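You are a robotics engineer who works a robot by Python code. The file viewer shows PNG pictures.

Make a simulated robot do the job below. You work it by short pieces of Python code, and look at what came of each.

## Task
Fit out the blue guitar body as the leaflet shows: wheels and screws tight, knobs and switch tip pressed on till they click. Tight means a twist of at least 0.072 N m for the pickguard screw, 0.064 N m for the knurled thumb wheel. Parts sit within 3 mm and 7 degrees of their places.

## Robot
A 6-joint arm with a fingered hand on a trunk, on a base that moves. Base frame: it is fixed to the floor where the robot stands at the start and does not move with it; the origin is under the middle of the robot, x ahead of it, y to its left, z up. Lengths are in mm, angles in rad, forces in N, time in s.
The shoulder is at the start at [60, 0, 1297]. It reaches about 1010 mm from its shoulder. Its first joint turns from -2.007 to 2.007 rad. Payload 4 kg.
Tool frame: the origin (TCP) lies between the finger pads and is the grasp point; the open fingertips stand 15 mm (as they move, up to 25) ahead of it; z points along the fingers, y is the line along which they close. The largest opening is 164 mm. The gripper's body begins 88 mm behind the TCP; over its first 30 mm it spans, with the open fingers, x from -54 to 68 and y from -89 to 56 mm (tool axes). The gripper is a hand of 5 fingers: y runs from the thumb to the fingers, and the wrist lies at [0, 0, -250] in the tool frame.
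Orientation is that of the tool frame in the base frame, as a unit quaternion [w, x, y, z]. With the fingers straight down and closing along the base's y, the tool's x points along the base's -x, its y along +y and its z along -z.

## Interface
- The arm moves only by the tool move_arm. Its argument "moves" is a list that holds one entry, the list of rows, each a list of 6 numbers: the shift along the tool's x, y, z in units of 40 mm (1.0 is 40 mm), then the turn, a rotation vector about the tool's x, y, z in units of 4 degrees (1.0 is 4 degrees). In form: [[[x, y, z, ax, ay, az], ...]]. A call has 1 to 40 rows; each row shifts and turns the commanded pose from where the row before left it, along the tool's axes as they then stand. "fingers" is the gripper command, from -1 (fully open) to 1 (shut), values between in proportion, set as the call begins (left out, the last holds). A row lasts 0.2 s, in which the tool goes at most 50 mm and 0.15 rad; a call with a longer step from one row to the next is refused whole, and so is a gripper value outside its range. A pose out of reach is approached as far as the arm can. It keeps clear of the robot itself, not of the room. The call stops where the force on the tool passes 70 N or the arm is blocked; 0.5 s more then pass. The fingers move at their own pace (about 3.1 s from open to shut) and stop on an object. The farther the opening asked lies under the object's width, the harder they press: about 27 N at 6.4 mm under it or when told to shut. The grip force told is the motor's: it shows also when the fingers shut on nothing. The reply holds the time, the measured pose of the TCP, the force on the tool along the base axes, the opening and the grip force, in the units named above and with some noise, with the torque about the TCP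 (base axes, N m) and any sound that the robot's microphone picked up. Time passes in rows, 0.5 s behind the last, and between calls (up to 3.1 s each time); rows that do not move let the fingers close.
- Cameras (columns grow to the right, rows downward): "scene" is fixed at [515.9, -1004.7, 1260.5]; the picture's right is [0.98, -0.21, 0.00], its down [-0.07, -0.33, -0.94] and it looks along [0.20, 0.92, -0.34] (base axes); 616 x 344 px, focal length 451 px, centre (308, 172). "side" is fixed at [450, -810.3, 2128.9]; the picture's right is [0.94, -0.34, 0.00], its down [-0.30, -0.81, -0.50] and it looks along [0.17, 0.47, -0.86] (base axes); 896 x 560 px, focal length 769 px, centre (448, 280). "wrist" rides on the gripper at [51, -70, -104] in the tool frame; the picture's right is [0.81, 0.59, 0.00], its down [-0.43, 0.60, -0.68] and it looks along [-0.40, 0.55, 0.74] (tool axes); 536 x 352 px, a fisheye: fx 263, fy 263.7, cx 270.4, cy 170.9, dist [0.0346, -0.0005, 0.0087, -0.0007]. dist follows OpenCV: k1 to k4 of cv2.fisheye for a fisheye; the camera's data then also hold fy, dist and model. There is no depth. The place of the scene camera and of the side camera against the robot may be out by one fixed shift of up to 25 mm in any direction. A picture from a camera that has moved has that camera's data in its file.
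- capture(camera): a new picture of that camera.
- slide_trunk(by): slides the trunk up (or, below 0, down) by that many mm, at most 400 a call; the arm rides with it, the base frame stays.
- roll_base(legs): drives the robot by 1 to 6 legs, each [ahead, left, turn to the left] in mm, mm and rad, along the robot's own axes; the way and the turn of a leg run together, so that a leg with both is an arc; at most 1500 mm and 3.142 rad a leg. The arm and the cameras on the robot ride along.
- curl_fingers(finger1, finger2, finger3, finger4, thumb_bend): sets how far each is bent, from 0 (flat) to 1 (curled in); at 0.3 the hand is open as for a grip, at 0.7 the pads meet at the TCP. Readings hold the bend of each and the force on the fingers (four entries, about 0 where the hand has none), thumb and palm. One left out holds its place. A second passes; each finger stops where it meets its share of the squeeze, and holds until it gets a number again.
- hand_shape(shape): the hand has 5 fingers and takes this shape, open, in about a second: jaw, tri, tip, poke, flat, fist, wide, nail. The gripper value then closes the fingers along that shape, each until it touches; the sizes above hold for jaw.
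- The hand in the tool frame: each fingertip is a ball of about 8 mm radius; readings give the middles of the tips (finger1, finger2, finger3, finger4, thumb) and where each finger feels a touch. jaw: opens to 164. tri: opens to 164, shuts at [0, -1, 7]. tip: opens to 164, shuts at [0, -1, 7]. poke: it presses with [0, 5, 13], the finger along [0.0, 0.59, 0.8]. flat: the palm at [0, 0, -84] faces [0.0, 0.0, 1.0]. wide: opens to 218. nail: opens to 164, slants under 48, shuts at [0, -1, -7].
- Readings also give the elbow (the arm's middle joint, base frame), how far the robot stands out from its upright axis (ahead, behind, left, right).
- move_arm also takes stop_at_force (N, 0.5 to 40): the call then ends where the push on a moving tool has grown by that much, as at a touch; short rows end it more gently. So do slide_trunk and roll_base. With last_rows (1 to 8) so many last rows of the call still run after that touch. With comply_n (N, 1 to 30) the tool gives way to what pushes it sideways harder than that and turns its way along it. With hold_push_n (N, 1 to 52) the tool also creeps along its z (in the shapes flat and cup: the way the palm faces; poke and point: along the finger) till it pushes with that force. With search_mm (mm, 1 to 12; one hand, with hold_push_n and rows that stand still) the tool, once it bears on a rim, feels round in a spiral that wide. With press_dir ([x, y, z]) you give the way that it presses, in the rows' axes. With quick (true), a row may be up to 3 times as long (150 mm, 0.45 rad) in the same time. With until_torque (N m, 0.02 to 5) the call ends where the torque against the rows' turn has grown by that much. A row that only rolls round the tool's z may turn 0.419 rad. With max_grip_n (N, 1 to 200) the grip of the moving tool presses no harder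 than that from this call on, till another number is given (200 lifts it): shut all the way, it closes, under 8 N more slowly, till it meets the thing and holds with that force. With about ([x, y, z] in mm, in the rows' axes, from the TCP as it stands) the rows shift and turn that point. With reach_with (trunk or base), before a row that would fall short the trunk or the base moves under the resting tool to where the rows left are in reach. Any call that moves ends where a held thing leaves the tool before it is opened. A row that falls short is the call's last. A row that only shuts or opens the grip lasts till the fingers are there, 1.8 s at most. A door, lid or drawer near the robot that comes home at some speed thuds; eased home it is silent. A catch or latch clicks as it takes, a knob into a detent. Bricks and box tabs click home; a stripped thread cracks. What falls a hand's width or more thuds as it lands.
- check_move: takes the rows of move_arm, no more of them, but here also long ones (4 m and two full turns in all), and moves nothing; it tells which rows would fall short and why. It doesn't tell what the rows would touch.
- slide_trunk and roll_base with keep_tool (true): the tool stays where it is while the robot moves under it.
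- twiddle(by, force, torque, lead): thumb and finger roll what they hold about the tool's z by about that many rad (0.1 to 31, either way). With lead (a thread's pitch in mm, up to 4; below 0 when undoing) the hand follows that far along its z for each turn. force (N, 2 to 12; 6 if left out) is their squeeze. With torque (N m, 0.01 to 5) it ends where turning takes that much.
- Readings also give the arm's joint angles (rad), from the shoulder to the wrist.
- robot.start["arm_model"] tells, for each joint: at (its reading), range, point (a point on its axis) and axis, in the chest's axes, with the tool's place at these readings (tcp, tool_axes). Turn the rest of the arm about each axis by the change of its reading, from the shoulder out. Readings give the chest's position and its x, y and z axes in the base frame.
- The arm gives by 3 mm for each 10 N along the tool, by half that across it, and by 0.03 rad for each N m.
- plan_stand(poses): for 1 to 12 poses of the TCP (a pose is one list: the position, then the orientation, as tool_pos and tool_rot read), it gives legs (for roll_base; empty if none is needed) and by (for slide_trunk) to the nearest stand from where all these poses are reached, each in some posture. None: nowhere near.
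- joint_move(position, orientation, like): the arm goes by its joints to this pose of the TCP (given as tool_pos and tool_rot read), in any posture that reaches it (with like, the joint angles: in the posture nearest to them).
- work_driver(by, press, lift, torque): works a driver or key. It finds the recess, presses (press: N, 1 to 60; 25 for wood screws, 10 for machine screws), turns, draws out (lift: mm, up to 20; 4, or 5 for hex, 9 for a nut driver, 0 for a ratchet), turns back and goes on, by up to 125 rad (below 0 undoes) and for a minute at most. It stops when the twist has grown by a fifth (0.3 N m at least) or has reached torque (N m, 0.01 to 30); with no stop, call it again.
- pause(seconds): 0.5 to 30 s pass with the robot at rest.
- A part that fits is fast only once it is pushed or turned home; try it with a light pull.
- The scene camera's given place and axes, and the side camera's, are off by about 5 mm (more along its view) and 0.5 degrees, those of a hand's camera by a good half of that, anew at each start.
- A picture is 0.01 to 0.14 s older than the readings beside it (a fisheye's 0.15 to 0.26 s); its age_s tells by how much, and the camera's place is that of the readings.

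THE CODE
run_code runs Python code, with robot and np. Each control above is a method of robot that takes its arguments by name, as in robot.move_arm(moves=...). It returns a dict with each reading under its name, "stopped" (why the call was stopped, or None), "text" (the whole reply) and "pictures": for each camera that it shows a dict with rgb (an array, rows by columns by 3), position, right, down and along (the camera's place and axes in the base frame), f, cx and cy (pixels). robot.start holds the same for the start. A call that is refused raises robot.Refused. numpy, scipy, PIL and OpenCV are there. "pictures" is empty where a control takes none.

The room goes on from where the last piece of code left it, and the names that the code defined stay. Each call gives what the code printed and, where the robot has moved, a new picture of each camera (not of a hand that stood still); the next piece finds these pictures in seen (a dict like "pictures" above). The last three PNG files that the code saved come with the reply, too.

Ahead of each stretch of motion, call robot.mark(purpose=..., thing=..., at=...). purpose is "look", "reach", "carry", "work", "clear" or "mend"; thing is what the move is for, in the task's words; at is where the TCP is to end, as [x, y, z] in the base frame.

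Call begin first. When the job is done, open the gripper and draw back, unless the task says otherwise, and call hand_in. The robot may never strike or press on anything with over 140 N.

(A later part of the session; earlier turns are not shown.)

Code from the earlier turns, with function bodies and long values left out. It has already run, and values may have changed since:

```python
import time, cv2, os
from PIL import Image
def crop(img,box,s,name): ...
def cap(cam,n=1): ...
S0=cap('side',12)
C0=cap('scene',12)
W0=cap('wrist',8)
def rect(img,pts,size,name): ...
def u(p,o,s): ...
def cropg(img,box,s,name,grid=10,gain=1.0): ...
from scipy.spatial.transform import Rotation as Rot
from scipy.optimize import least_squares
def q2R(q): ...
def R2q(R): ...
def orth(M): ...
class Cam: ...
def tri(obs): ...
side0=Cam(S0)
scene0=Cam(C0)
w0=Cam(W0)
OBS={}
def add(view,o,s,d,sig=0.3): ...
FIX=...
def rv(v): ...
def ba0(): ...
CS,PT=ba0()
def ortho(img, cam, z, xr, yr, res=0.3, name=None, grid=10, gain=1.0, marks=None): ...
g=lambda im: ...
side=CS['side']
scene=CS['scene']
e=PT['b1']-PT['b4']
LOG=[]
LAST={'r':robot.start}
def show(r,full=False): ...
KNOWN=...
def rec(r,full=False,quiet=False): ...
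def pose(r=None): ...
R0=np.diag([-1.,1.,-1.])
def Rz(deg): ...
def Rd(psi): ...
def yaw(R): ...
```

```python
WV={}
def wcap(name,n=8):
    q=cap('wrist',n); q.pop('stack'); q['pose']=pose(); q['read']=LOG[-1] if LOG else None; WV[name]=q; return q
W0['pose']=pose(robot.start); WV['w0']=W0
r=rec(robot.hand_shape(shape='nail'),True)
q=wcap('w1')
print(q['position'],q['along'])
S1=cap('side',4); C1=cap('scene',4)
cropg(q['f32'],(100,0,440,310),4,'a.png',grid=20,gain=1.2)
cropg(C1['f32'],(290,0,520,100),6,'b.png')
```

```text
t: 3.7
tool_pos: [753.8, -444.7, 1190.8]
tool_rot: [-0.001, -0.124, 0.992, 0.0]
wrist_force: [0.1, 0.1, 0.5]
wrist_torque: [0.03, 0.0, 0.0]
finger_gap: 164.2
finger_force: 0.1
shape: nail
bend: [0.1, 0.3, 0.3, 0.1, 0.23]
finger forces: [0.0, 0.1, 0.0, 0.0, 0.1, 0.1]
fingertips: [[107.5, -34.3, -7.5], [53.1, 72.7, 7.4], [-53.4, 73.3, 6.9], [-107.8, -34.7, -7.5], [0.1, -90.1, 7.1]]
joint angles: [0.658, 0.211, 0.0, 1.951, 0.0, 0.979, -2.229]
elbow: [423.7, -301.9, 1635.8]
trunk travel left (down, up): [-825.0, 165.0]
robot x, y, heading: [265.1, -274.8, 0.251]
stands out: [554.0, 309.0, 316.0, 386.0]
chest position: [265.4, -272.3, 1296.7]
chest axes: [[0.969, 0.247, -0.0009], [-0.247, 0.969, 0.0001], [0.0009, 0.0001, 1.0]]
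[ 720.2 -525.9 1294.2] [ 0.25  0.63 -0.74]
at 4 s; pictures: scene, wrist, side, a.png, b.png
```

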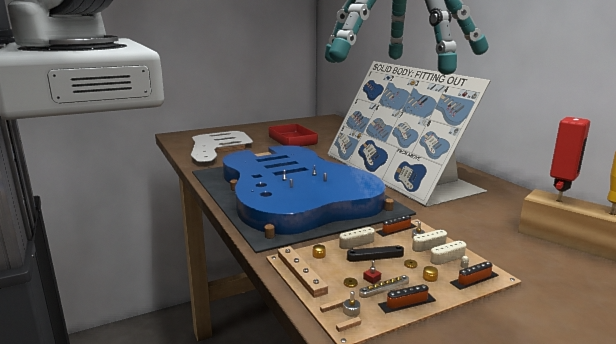

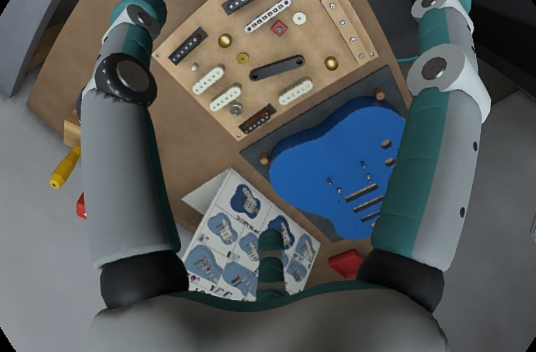

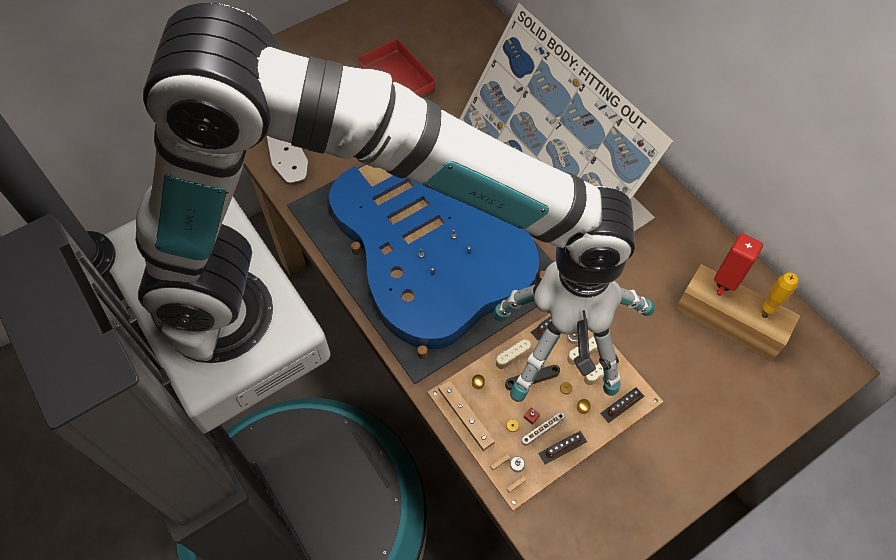

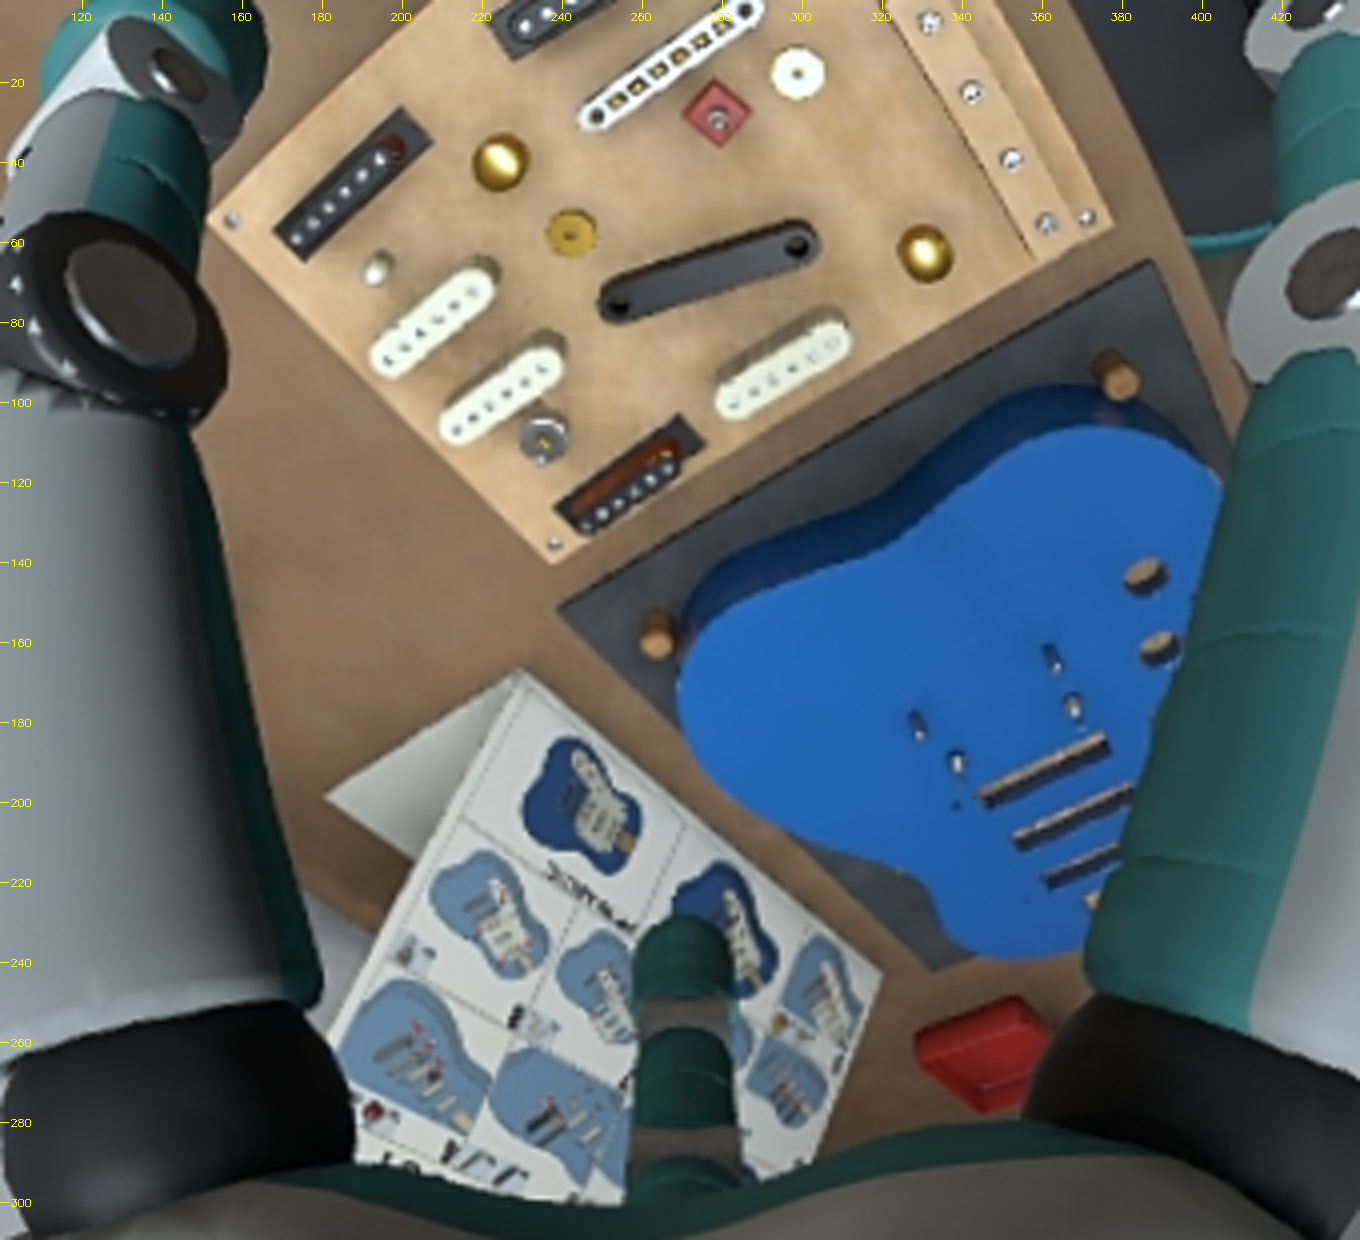

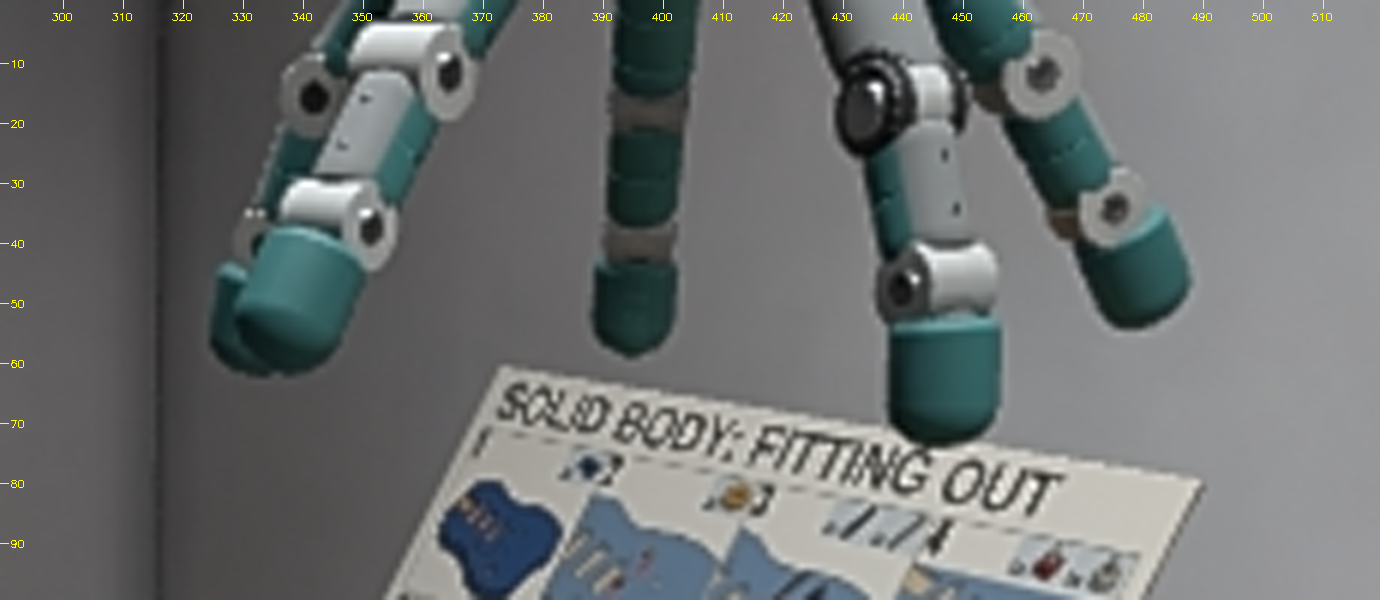

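```python
np.set_printoptions(precision=4)
for p in (seen['wrist'],WV['w1']):
    c=Cam(p); pt,Rt=pose(); print(p['position'],(c.c-pt)@Rt, (Rt.T@c.R).T.ravel())
c=Cam(W0); pt,Rt=pose(robot.start); print((c.c-pt)@Rt, (Rt.T@c.R).T.ravel())
np.set_printoptions(precision=2)
add('w1',(100,0),4,dict(b3=(232,220),b2=(554,545),b1=(1088,217),s1=(1047,223),s2=(1012,159),s3=(972,92),s4=(930,22),whA=(797,73),whB=(571,235),br1=(746,10),br2=(597,117),tp1=(797,246),tp2=(619,305),pB1=(380,159),pB2=(296,238),pA2=(525,26),c31=(473,291),c32=(389,360),c21=(543,367),c22=(457,429),c11=(834,343),c12=(733,403),pC1=(667,468),pC2=(587,526),pegc=(1120,383),pegf=(656,642),pot2=(1145,576),h3=(956,805),stud1=(1057,667),stud2=(920,734),post1=(1080,728)),0.4)
c=Cam(WV['w1'])
for k,(uv,s) in OBS['w1'].items():
    if k in PT: print(k,c.proj(PT[k])-uv,end='; ')
```

```text
[ 720.2 -525.9 1294.2] [  52.759   -70.4051 -103.3129] [ 0.8092  0.5875 -0.0005 -0.4324  0.5951 -0.6774 -0.3977  0.5484  0.7356]
[ 720.2 -525.9 1294.2] [  52.759   -70.4051 -103.3129] [ 0.8092  0.5875 -0.0005 -0.4324  0.5951 -0.6774 -0.3977  0.5484  0.7356]
[  51.6068  -72.5932 -103.4424] [ 0.809   0.5879  0.0012 -0.4323  0.5962 -0.6765 -0.3984  0.5467  0.7365]
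b3 [0.31 1.75]; b1 [1.1  2.17]; s1 [1.1  2.46]; s2 [1.02 2.49]; s3 [1.34 2.07]; s4 [1.14 1.97]; whA [1.2  1.89]; whB [0.98 2.25]; br1 [0.98 2.03]; br2 [0.69 1.49]; tp1 [1.46 2.48]; tp2 [1.01 2.1 ]; pB1 [0.75 2.07]; pB2 [0.7  1.99]; pA2 [0.6  2.03]; c31 [0.67 2.37]; c32 [0.55 1.98]; c21 [0.65 2.77]; c22 [0.52 2.44]; c11 [0.47 2.4 ]; c12 [1.18 2.08]; pC1 [1.15 2.17]; pC2 [0.49 2.11]; pegc [1.72 2.43]; pegf [1.83 2.24]; pot2 [1.33 2.58]; h3 [0.89 1.97]; stud1 [0.96 2.8 ]; stud2 [1.15 2.62]; post1 [1.65 2.06];
at 4 s; pictures: none, as the robot has not moved
```

```python
CMD={'p':pose()[0],'R':Rd(yaw(pose()[1]))}
CMD['R']=pose()[1]
def rows_from(poses,start=None):
    p,R=start or (CMD['p'],CMD['R']); rows=[]
    for p2,R2 in poses:
        d=R.T@(np.array(p2)-p)/40; w=np.degrees(Rot.from_matrix(R.T@R2).as_rotvec())/4
        rows.append([float(round(x,5)) for x in np.r_[d,w]]); p,R=np.array(p2,float),R2
    return rows
def path(wps,R1=None,v=42,rad=30,nmin=1,wmax=0.13,ease=True,rspan=(0,1),start=None):
    """smooth path through way points (corners rounded), turning on the way"""
    p0,Ra=start or (CMD['p'],CMD['R']); R1=Ra if R1 is None else R1
    P_=[p0]+[np.array(w,float) for w in wps]; pts=[P_[0]]
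    for i in range(1,len(P_)-1):
        a=P_[i-1]-P_[i]; b=P_[i+1]-P_[i]; la,lb=np.linalg.norm(a),np.linalg.norm(b)
        if la<1e-6 or lb<1e-6: continue
        A=P_[i]+a/la*min(rad,la*.5); B=P_[i]+b/lb*min(rad,lb*.5)
        for t in np.linspace(0,1,12): pts.append((1-t)**2*A+2*t*(1-t)*P_[i]+t*t*B)
    pts.append(P_[-1]); pts=np.array(pts); s=np.r_[0,np.cumsum(np.linalg.norm(np.diff(pts,axis=0),axis=1))]; L=s[-1]
    w=Rot.from_matrix(R1@Ra.T).as_rotvec(); n=max(nmin,1)
    while True:
        k=np.arange(n)+.5; sp=np.minimum(1,np.minimum(k/2.0,(n-k)/2.5)) if ease else np.ones(n)
        f=np.cumsum(sp)/sp.sum(); g=np.clip((f-rspan[0])/(rspan[1]-rspan[0]),0,1)
        if np.max(np.diff(np.r_[0,f]))*L<=v and np.max(np.diff(np.r_[0,g]))*np.linalg.norm(w)<=wmax: break
        n+=1
    return [(np.array([np.interp(fi*L,s,pts[:,j]) for j in range(3)]) if L>1e-9 else pts[-1],rv(w*gi)@Ra) for fi,gi in zip(f,g)]
def run(poses,quiet=False,**k):
    rows=rows_from(poses)
    r=robot.move_arm(moves=[rows],**k); rec(r,quiet=quiet)
    if r['stopped'] or any(x in k for x in ('hold_push_n','comply_n','search_mm')):
        CMD['p']=pose()[0]
        if 'comply_n' in k: CMD['R']=pose()[1]
    else: CMD['p'],CMD['R']=np.array(poses[-1][0],float),poses[-1][1]
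    if not quiet: print('   err',pose()[0]-CMD['p'],np.degrees(Rot.from_matrix(pose()[1]@CMD['R'].T).as_rotvec()),'tips',r['fingertips'],'ff',r['finger forces'])
    return r
def fg(mm): return float(1-2*mm/164.)
def still(n): return [(CMD['p'].copy(),CMD['R'])]*n
robot.mark(purpose='reach',thing='knurled thumb wheel',at=[704,-436,925])
ps=path([(704,-436,925)],Rd(-15),nmin=12)
print(len(ps), robot.check_move(moves=[rows_from(ps)])['text'])
r=run(ps,fingers=fg(32))
print(r['text'])
```

```text
12 every row is in reach
fingertips at the last pose, as now bent (base frame): [[590.0, -442.0, 932.0], [671.0, -352.0, 918.0], [774.0, -379.0, 918.0], [799.0, -497.0, 932.0], [680.0, -523.0, 918.0]]
{'t': 7.4, 'tool_pos': [703.6, -434.8, 925.3], 'tool_rot': [-0.001, 0.128, 0.992, -0.002], 'wrist_force': [0.0, -1.5, -0.3], 'wrist_torque': [-0.02, 0.01, -0.02], 'finger_gap': 31.4, 'finger_force': 0.0, 'stopped': None}
   >> ["joints allow a turn about the tool's z of: [4.712, -1.222]"]
   err [-0.4  1.2  0.3] [-0.21  0.14  0.3 ] tips [[110.4, -35.4, -9.5], [14.5, 18.9, -6.9], [-14.3, 19.0, -6.5], [-111.2, -36.5, -8.7], [-0.1, -24.0, -6.7]] ff [0.0, 0.0, 0.1, 0.1, 0.1, 0.0]
t: 7.4
tool_pos: [703.6, -434.8, 925.3]
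tool_rot: [-0.001, 0.128, 0.992, -0.002]
wrist_force: [0.0, -1.5, -0.3]
wrist_torque: [-0.02, 0.01, -0.02]
finger_gap: 31.4
finger_force: 0.0
shape: nail
bend: [0.0, 0.68, 0.68, 0.0, 0.56]
finger forces: [0.0, 0.0, 0.1, 0.1, 0.1, 0.0]
fingertips: [[110.4, -35.4, -9.5], [14.5, 18.9, -6.9], [-14.3, 19.0, -6.5], [-111.2, -36.5, -8.7], [-0.1, -24.0, -6.7]]
joint angles: [0.682, 0.681, 0.0, 2.135, -0.01, 0.326, -1.735]
elbow: [551.0, -363.8, 1547.7]
joints allow a turn about the tool's z of: [4.712, -1.222]
trunk travel left (down, up): [-825.0, 165.0]
robot x, y, heading: [265.0, -274.8, 0.251]
stands out: [478.0, 309.0, 316.0, 364.0]
chest position: [265.6, -272.6, 1296.7]
chest axes: [[0.969, 0.247, -0.001], [-0.247, 0.969, 0.0003], [0.0011, -0.0001, 1.0]]
at 7 s; pictures: scene, wrist, side
```

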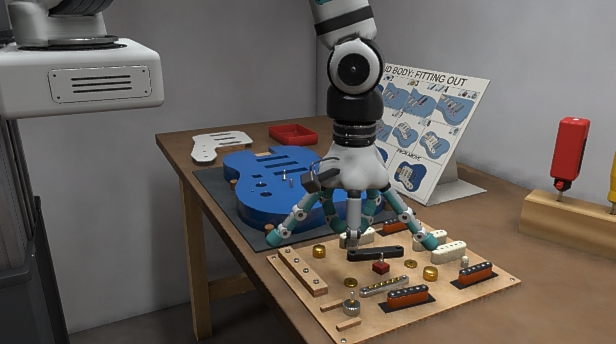

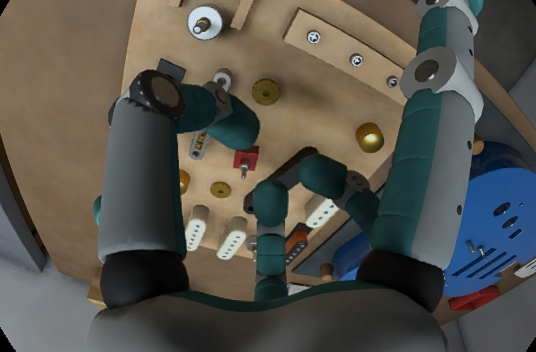

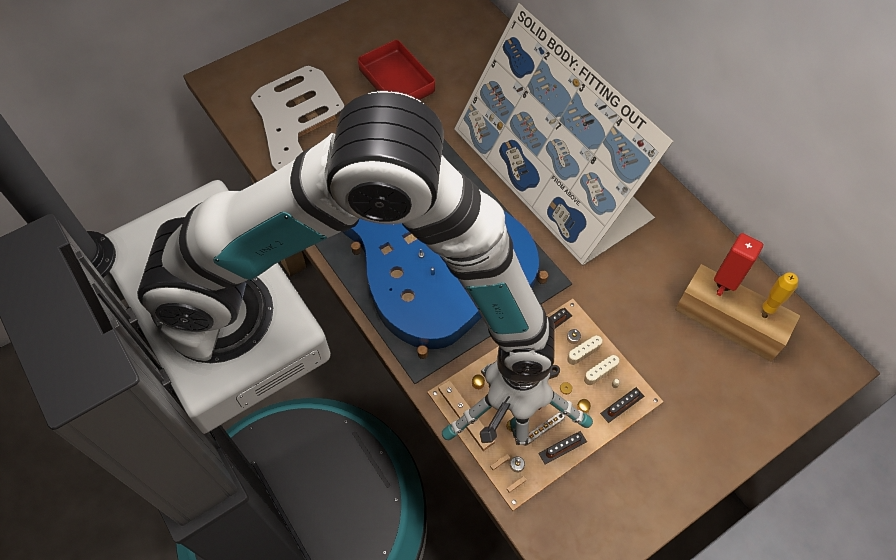

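```python
q=wcap('w2'); C2=cap('scene',4); S2=cap('side',4)
Image.fromarray(np.vstack([cropg(C1['f32'],(260,205,530,320),5,None),cropg(C2['f32'],(260,205,530,320),5,None)])).save('a.png')
cropg(q['f32'],(140,0,440,290),4,'b.png',grid=20,gain=1.3)
cropg(C2['f32'],(250,150,460,290),6,'c.png')
```

```text
at 7 s; pictures: a.png, b.png, c.png
```

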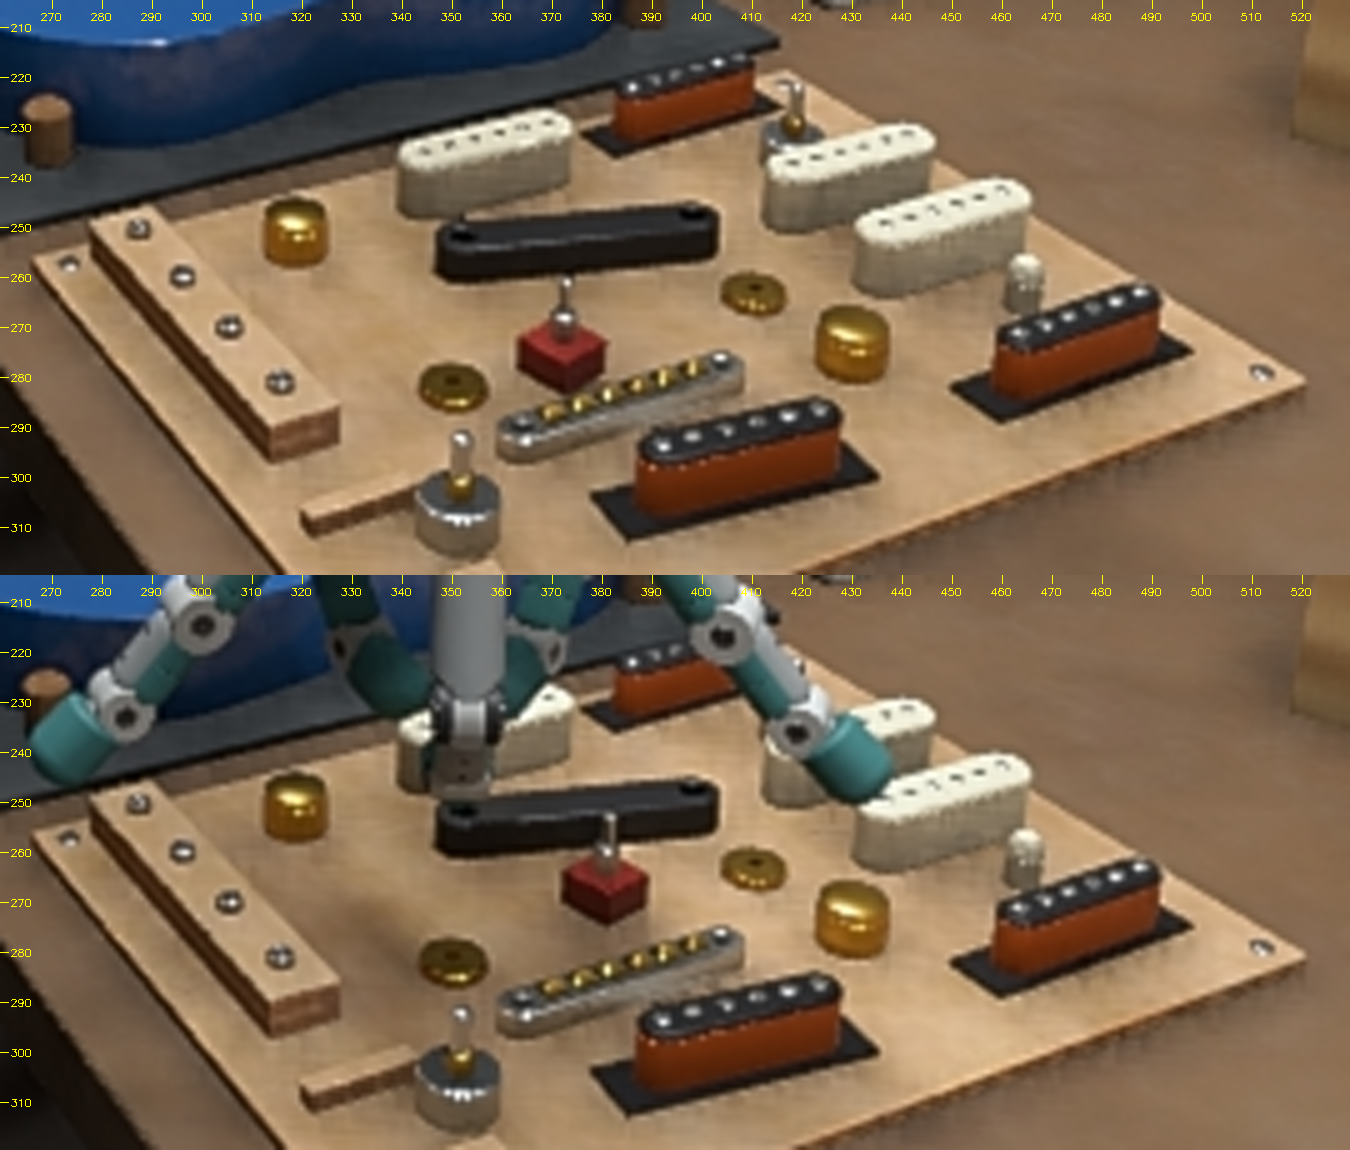

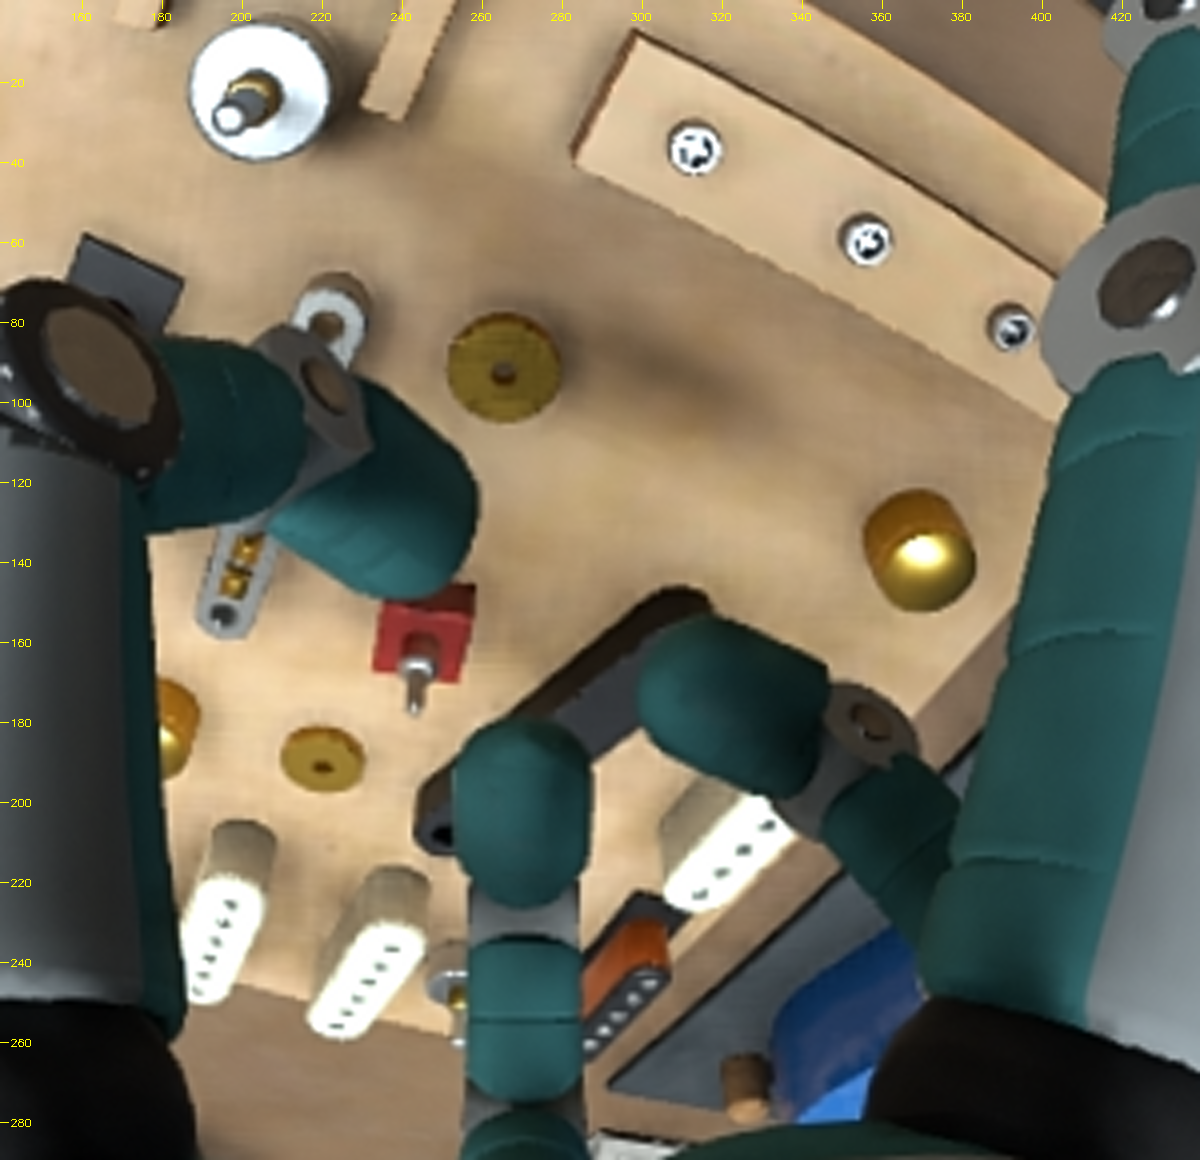

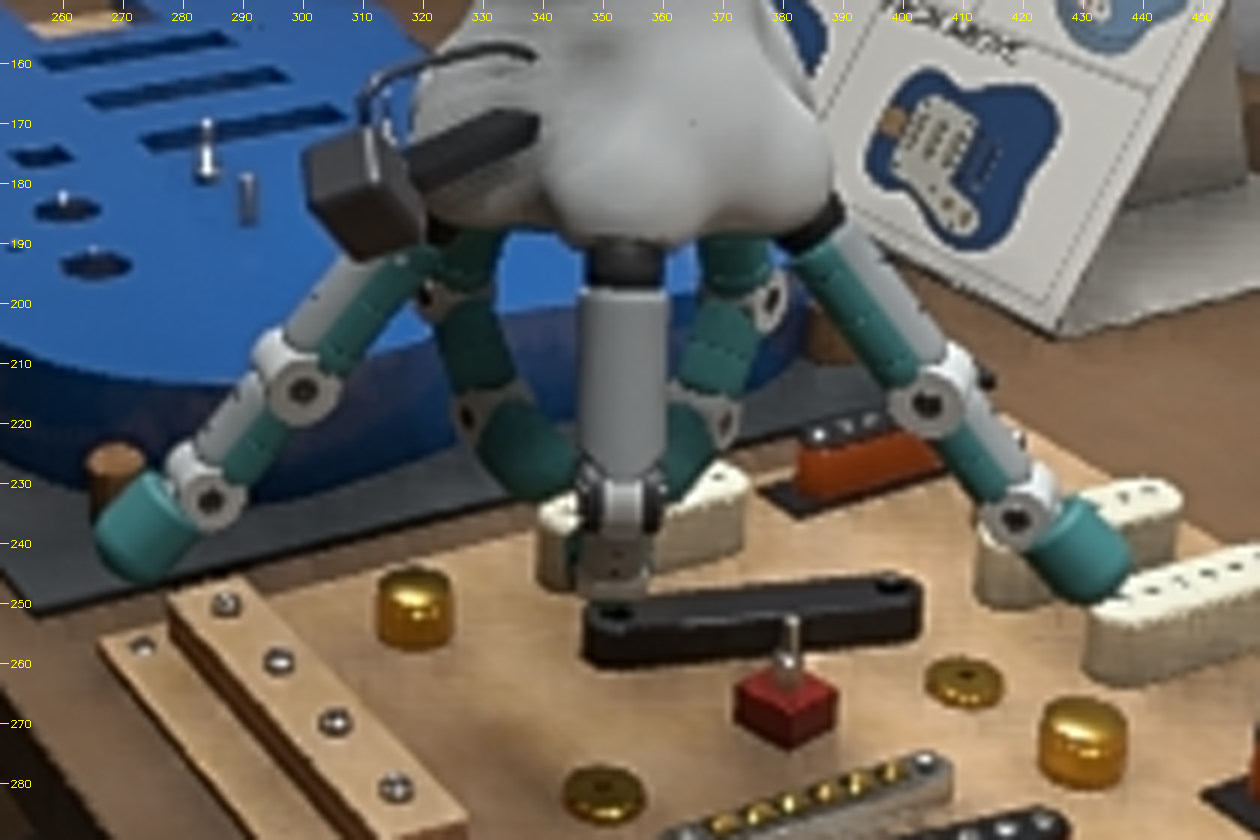

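```python
add('w2',(140,0),4,dict(s4=(695,148),s3=(867,240),s2=(1012,328),whA=(504,371),whB=(322,765),br1=(327,325),br2=(223,615),c31=(231,905),c32=(203,991),c21=(393,949),c22=(336,1025),c11=(768,824),c12=(700,894),pC1=(651,983),pegf=(749,1103)),0.4)
Mc0=np.array([51.,-70,-104]); MR0=orth(np.array([[0.8091,0.5877,0.0],[-0.4324,0.5955,-0.677],[-0.398,0.5477,0.736]]).T)
MOUNT={'c':Mc0.copy(),'R':MR0.copy()}
def wcam(p,R): return w0.copy(c=p+R@MOUNT['c'],R=R@MOUNT['R'])
def wcam_tool(): return w0.copy(c=MOUNT['c'],R=MOUNT['R'])
PLANES=[['h1','h2','h3','h4','pot1','pot2'],['b1','b2','b3','b4'],['pA1','pA2','pB1','pB2','pC1','pC2'],['c11','c12','c21','c22','c31','c32'],['pegn','pegc','pegf'],['s1','s2','s3','s4'],['post1','post2'],['stud1','stud2'],['whA','whB'],['br1','br2'],['tp1','tp2'],['g_sw','g_p1','g_p2','g_h1','g_h2','g_h3','g_h4']]
ZFIX={}
VP={}
from scipy.sparse import lil_matrix
def ba(verbose=True,sp=0.6,sr=3.0):
    global side,scene
    wv=[v for v in OBS if v in WV]
    names=[k for k in sorted({k for v in OBS.values() for k in v}) if sum(k in OBS[v] for v in OBS)>1]
    ix={k:i for i,k in enumerate(names)}
    init={'side':side,'scene':scene}; init.update({v:wcam(*WV[v]['pose']) for v in wv})
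    X0=np.array([PT[k] if k in PT else tri([(init[v],OBS[v][k][0]) for v in OBS if k in OBS[v]]) for k in names])
    n0=21+6*len(wv)
    pre={v:([ix[k] for k in OBS[v] if k in ix],np.array([OBS[v][k][0] for k in OBS[v] if k in ix]),np.array([OBS[v][k][1] for k in OBS[v] if k in ix])[:,None]) for v in OBS}
    def cams(x):
        out={}; sh=x[18:21]
        for i,(v,b) in enumerate((('side',side0),('scene',scene0))):
            out[v]=b.copy(c=b.c+x[6*i:6*i+3]+sh,R=rv(x[6*i+3:6*i+6]/1000)@b.R)
        mc=Mc0+x[12:15]; mR=rv(x[15:18]/1000)@MR0; vp={}
        for i,v in enumerate(wv):
            p,R=WV[v]['pose']; d=x[21+6*i:27+6*i]; p=p+d[:3]; R=rv(d[3:]/1000)@R; vp[v]=(p,R)
            out[v]=w0.copy(c=p+R@mc,R=R@mR)
        return out,mc,mR,vp
    def f(x):
        cs,mc,mR,vp=cams(x); X=x[n0:].reshape(-1,3); r=[]
        for v,(idx,uv,sg) in pre.items():
            if len(idx): 
                e=((cs[v].proj(X[idx])-uv)/sg).ravel(); r.append(np.sign(e)*np.sqrt(8*(np.sqrt(1+e*e/4)-1)))
        for v in FIX:
            for P_,uv in FIX[v]: r.append((cs[v].proj(P_)-uv)/1.5)
        r+=[x[0:3]/5,x[3:6]/7,x[6:9]/5,x[9:12]/7,x[12:15]/2.0,x[15:18]/4,x[18:21]/15]
        r.append((x[21:n0].reshape(-1,6)/np.array([sp,sp,sp,sr,sr,sr])).ravel())
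        for grp in PLANES:
            g=[ix[k] for k in grp if k in ix]
            if len(g)>1: z=X[g,2]; r.append((z-z.mean())/0.15)
        for k,(z,s) in ZFIX.items(): r.append(np.array([(X[ix[k],2]-z)/s]))
        return np.concatenate(r)
    s=least_squares(f,np.r_[np.zeros(n0),X0.ravel()],method='lm')
    cs,mc,mR,vp=cams(s.x); MOUNT['c']=mc; MOUNT['R']=mR; CS.update(cs); VP.update(vp); side=cs['side']; scene=cs['scene']
    PT.update(dict(zip(names,s.x[n0:].reshape(-1,3))))
    cov=np.linalg.inv(s.jac.T@s.jac); sd=np.sqrt(np.diag(cov))
    if verbose:
        print('rms',np.sqrt(np.mean(s.fun**2)),'mount',mc,sd[12:15],s.x[15:18],sd[15:18]); print('fixed',s.x[:12],s.x[18:21])
        for i,v in enumerate(wv):
            idx,uv,sg=pre[v]; e=cs[v].proj(s.x[n0:].reshape(-1,3)[idx])-uv
            print(v,s.x[21+6*i:27+6*i],'rms px %.2f'%np.sqrt(np.mean(e**2)),[names[j] for j,ee in zip(idx,e) if np.abs(ee).max()>1.0])
    return s
ba()
for k in ['whA','whB','post1','post2','stud1','stud2','h3','b1','s4','br1','br2','c11']: print(k,PT[k])
ct=wcam_tool()
def onplane(c,uv,n,d):
    r=c.ray(np.array(uv,float)); n=np.array(n,float); t=(d-c.c@n)/(r@n); return c.c+t*r
print('thumb dist joint',onplane(ct,(220.5,95.8),(1,0,0),9),'mid',onplane(ct,(165,91),(1,0,0),10))
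n2=np.array([0.809,-0.588,0]); print('f2',onplane(ct,(357.5,180.5),n2,9))
print(ct.proj(np.array(LAST['r']['fingertips'])))
print('switch',tri([(scene,np.array([260+610/5,205+(817-575)/5])),(CS['w2'],np.array([140+415/4,710/4]))]))
```

```text
rms 0.9009048401021431 mount [  51.37  -69.54 -107.93] [0.95 1.23 1.06] [-1.03 -1.59  1.22] [2.12 2.11 2.47]
fixed [ 0.16 -0.33 -0.11 -5.56 -1.35 -0.66 -0.51  0.23 -1.43  1.3  -4.22 -1.33] [ -3.21  -0.97 -13.83]
w0 [ 0.13 -0.05  0.29 -2.68  0.62 -0.68] rms px 0.32 ['pB1']
w1 [ 0.2   0.06 -0.01  1.09  0.01  0.68] rms px 0.24 ['c11']
w2 [-0.33  0.17  0.08  1.2  -1.23 -0.79] rms px 3.01 ['c32', 'c11', 'pegf']
whA [ 706.64 -436.22  849.89]
whB [ 821.41 -404.8   849.88]
post1 [664.04 -84.73 912.57]
post2 [735.45 -65.47 912.55]
stud1 [ 671.03 -127.96  907.03]
stud2 [ 750.29 -107.97  907.05]
h3 [744.25 -20.59 888.86]
b1 [ 601.98 -334.07  845.95]
s4 [ 650.53 -441.58  861.47]
br1 [ 716.99 -468.85  855.95]
br2 [ 788.76 -450.43  855.98]
c11 [ 732.57 -322.1   868.84]
thumb dist joint [  9.   -44.59 -16.08] mid [ 10.   -63.1  -42.88]
f2 [ 33.2   30.38 -15.64]
[[453.26 -22.46]
 [313.31 171.33]
 [269.34 192.9 ]
 [105.73 204.82]
 [239.   129.35]]
switch [ 766.01 -411.68  878.3 ]
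at 7 s; pictures: none, as the robot has not moved
```

```python
for k in ['c32','c11','pegf']: OBS['w2'].pop(k)
OBS['w0'].pop('pB1'); OBS['w1'].pop('c11')
ba()
for k in ['whA','whB','post1','post2','stud1','stud2','h3','b1','s4','br1','br2','c11']: print(k,PT[k])
w=PT['whA']
robot.mark(purpose='reach',thing='knurled thumb wheel',at=[float(w[0]),float(w[1]),855])
CMD['R']=Rd(-15)
ps=path([(w[0],w[1],855)],Rd(-42),v=20,rspan=(0,0.55))
print(len(ps))
r=run(ps+[ps[-1]]*1)
q=wcap('w3'); C3=cap('scene',4)
cropg(q['f32'],(140,0,440,290),4,'a.png',grid=20,gain=1.3)
cropg(C3['f32'],(270,200,480,340),6,'b.png')
```

```text
rms 0.43518036425329554 mount [  51.22  -69.54 -107.84] [0.95 1.23 1.06] [-0.41 -0.2   1.22] [2.15 2.14 2.47]
fixed [ 0.76 -0.02  0.18 -5.89 -0.03 -0.81 -1.05 -0.1  -1.72  1.67 -3.07 -1.36] [ -2.64  -1.04 -13.85]
w0 [ 0.18 -0.08  0.33 -1.85  0.49 -1.11] rms px 0.22 []
w1 [ 0.19  0.05 -0.03  1.61  0.08  0.63] rms px 0.20 []
w2 [-0.35  0.21  0.05 -0.18  0.15 -0.29] rms px 0.20 []
whA [ 706.35 -436.34  849.48]
whB [ 820.99 -405.    849.46]
post1 [663.73 -84.95 912.35]
post2 [735.1  -65.77 912.34]
stud1 [ 670.71 -128.15  906.78]
stud2 [ 749.94 -108.26  906.8 ]
h3 [743.85 -20.99 888.74]
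b1 [ 601.58 -334.1   845.5 ]
s4 [ 650.25 -441.69  861.14]
br1 [ 716.7  -468.99  855.56]
br2 [ 788.39 -450.6   855.58]
c11 [ 731.47 -321.97  868.07]
9
{'t': 9.5, 'tool_pos': [708.0, -434.8, 854.7], 'tool_rot': [-0.002, 0.359, 0.933, -0.002], 'wrist_force': [-0.6, 0.5, -1.1], 'wrist_torque': [0.0, 0.01, -0.03], 'finger_gap': 31.5, 'finger_force': 0.1, 'stopped': None}
   >> ["joints allow a turn about the tool's z of: [4.189, -1.745]"]
   err [ 1.65  1.54 -0.3 ] [-0.13  0.3  -0.09] tips [[107.8, -35.6, -5.6], [14.5, 18.9, -6.9], [-14.3, 19.0, -6.5], [-111.2, -36.5, -8.7], [-0.1, -24.0, -6.7]] ff [0.0, 0.0, 0.0, 0.1, 0.1, 0.0]
at 10 s; pictures: scene, wrist, side, a.png, b.png
```

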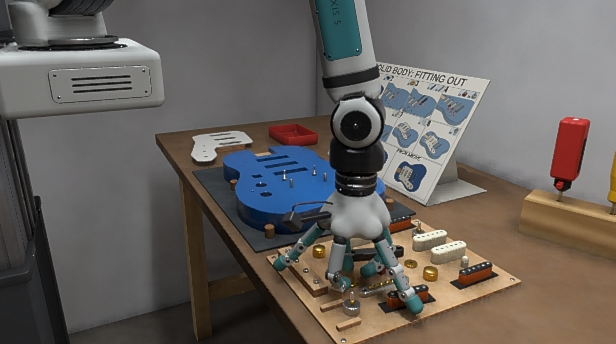

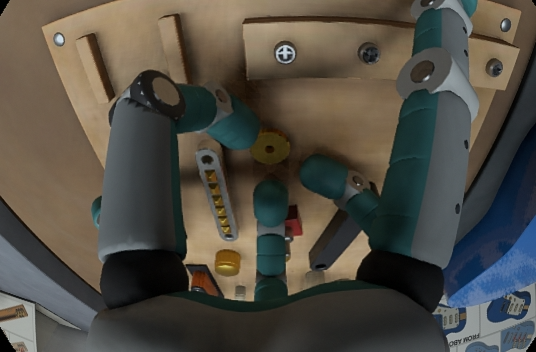

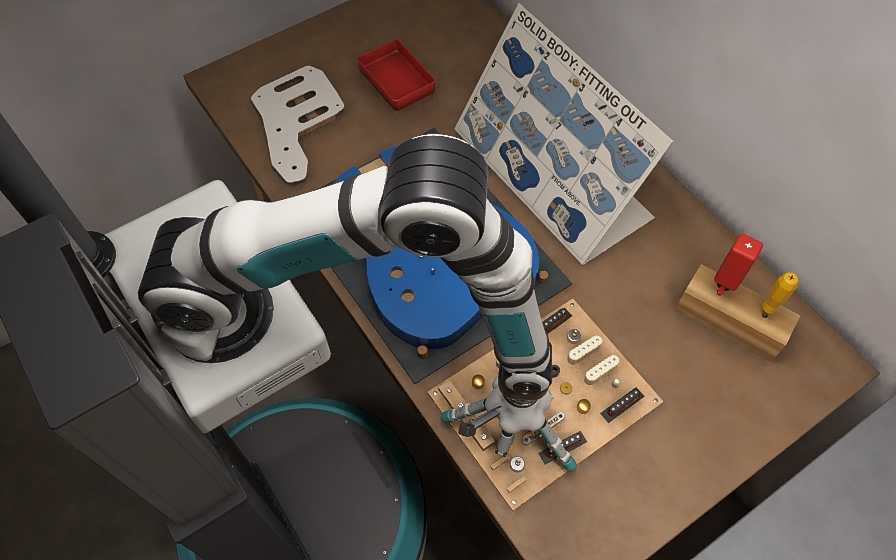

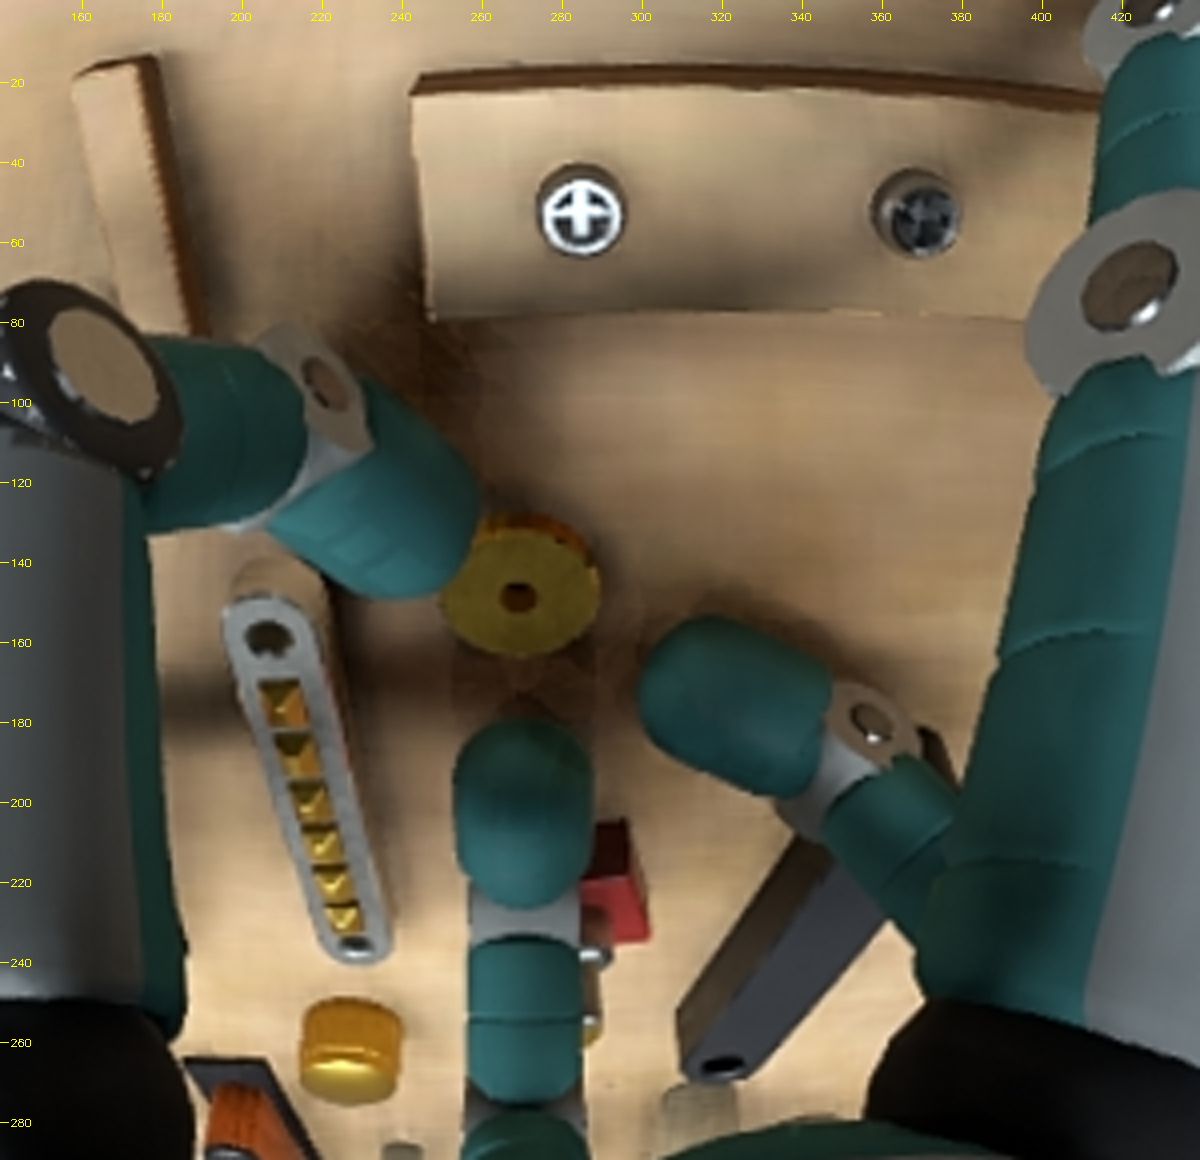

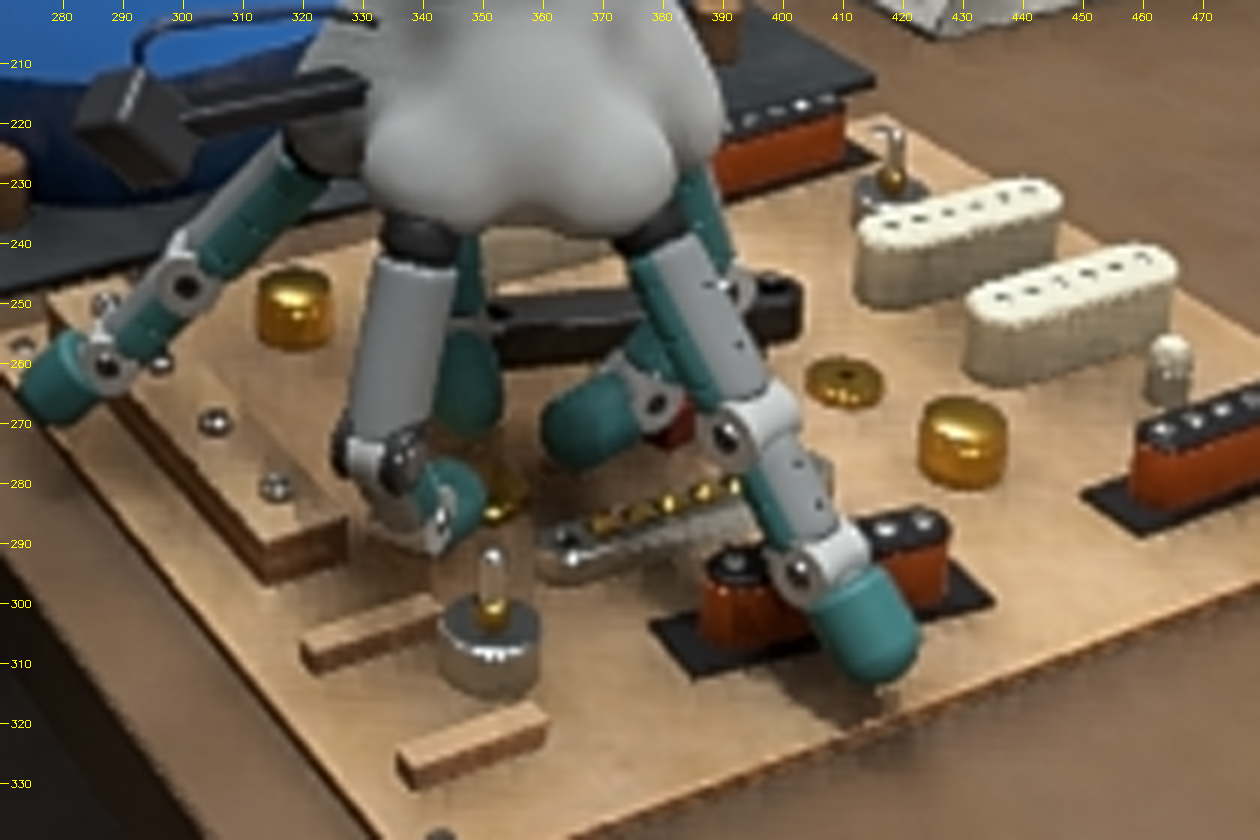

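```python
def blob(img,uv,r=4,dark=True,it=3,ch=None):
    """sub-pixel centre of a dark/bright spot; continuous pixel coordinates"""
    g=img.mean(2) if ch is None else img[...,ch]; uv=np.array(uv,float)
    for i in range(it):
        ys,xs=np.mgrid[int(uv[1]-r-2):int(uv[1]+r+3),int(uv[0]-r-2):int(uv[0]+r+3)]
        ok=(ys>=0)&(xs>=0)&(ys<g.shape[0])&(xs<g.shape[1]); ys=ys[ok]; xs=xs[ok]
        d=np.hypot(xs+.5-uv[0],ys+.5-uv[1]); v=g[ys,xs]; bg=np.median(v[(d>r-0.7)&(d<r+0.7)])
        w=(bg-v) if dark else (v-bg); w=np.where(d<r,w,0); w=np.clip(w-0.25*w.max(),0,None)
        uv=np.array([(w*(xs+.5)).sum(),(w*(ys+.5)).sum()])/w.sum()
    return uv
add('w3',(140,0),4,dict(s4=(582,216),s3=(924,217),whA=(519,597),br1=(269,637),br2=(356,944),tp2=(724,1065)),0.4)
f=WV['w3']['f32']
for k,uv,r_,dk in (('b4',(59,39),9,False),('b1',(505,25),8,False)):
    OBS['w3'][k]=(blob(f,uv,r_,dk),0.9); print(OBS['w3'][k])
ba()
p,R=VP['w3']; print('wheel in tool',(PT['whA']-p)@R, PT['whA'],p)
im=cropg(f,(0,0,536,176),2.6,'a.png',grid=20,gain=1.3)
```

```text
(array([60.04, 39.1 ]), 0.9)
(array([503.31,  24.6 ]), 0.9)
rms 0.4968308803040871 mount [  50.21  -71.37 -108.  ] [0.82 0.94 1.04] [-1.74 -0.81  0.85] [1.99 2.01 2.39]
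fixed [ 0.15  0.19  1.14 -5.92 -1.06 -0.63 -0.4  -0.51 -2.57  2.17 -3.69 -1.09] [ -2.24  -2.88 -12.9 ]
w0 [ 0.    0.04  0.34 -1.78  0.63 -0.57] rms px 0.22 []
w1 [ 0.17  0.05  0.09  1.2  -0.18  0.76] rms px 0.21 []
w2 [ 0.37  0.94 -0.1   0.55  0.9  -0.74] rms px 0.21 []
w3 [-0.95 -0.71  0.02  0.11 -1.41  0.35] rms px 0.45 ['b1']
wheel in tool [-1.9  -0.73  5.13] [ 707.95 -437.34  849.6 ] [ 707.05 -435.51  854.72]
at 10 s; pictures: a.png
```

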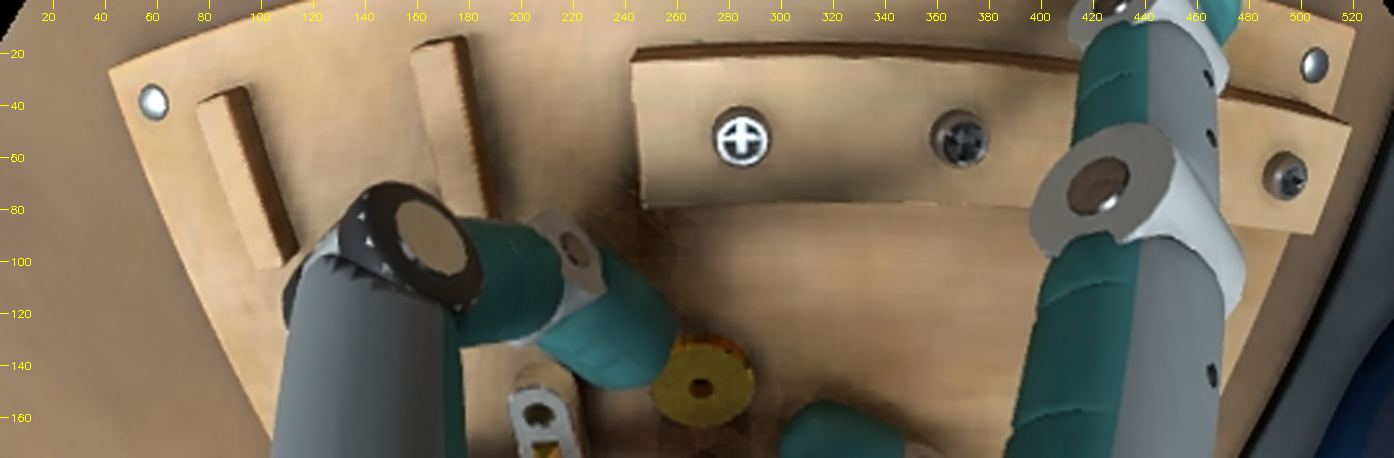

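```python
r=run(still(5),hold_push_n=3)
q=wcap('w4')
cropg(q['f32'],(190,70,370,250),6,'a.png',grid=20,gain=1.4)
```

```text
{'t': 10.8, 'tool_pos': [707.4, -435.6, 851.3], 'tool_rot': [-0.003, 0.359, 0.933, -0.002], 'wrist_force': [0.1, 0.2, -0.2], 'wrist_torque': [-0.01, -0.01, -0.01], 'finger_gap': 31.5, 'finger_force': 0.0, 'stopped': None}
   >> ['mean force: [-0.04, -0.01, -0.23]', "joints allow a turn about the tool's z of: [4.189, -1.745]"]
   err [0. 0. 0.] [-0.09  0.4  -0.09] tips [[107.8, -35.6, -5.6], [14.5, 18.9, -6.9], [-14.3, 19.0, -6.5], [-111.2, -36.5, -8.7], [-0.1, -24.0, -6.7]] ff [0.0, 0.1, 0.2, 0.1, 0.0, 0.0]
at 11 s; pictures: scene, wrist, side, a.png
```

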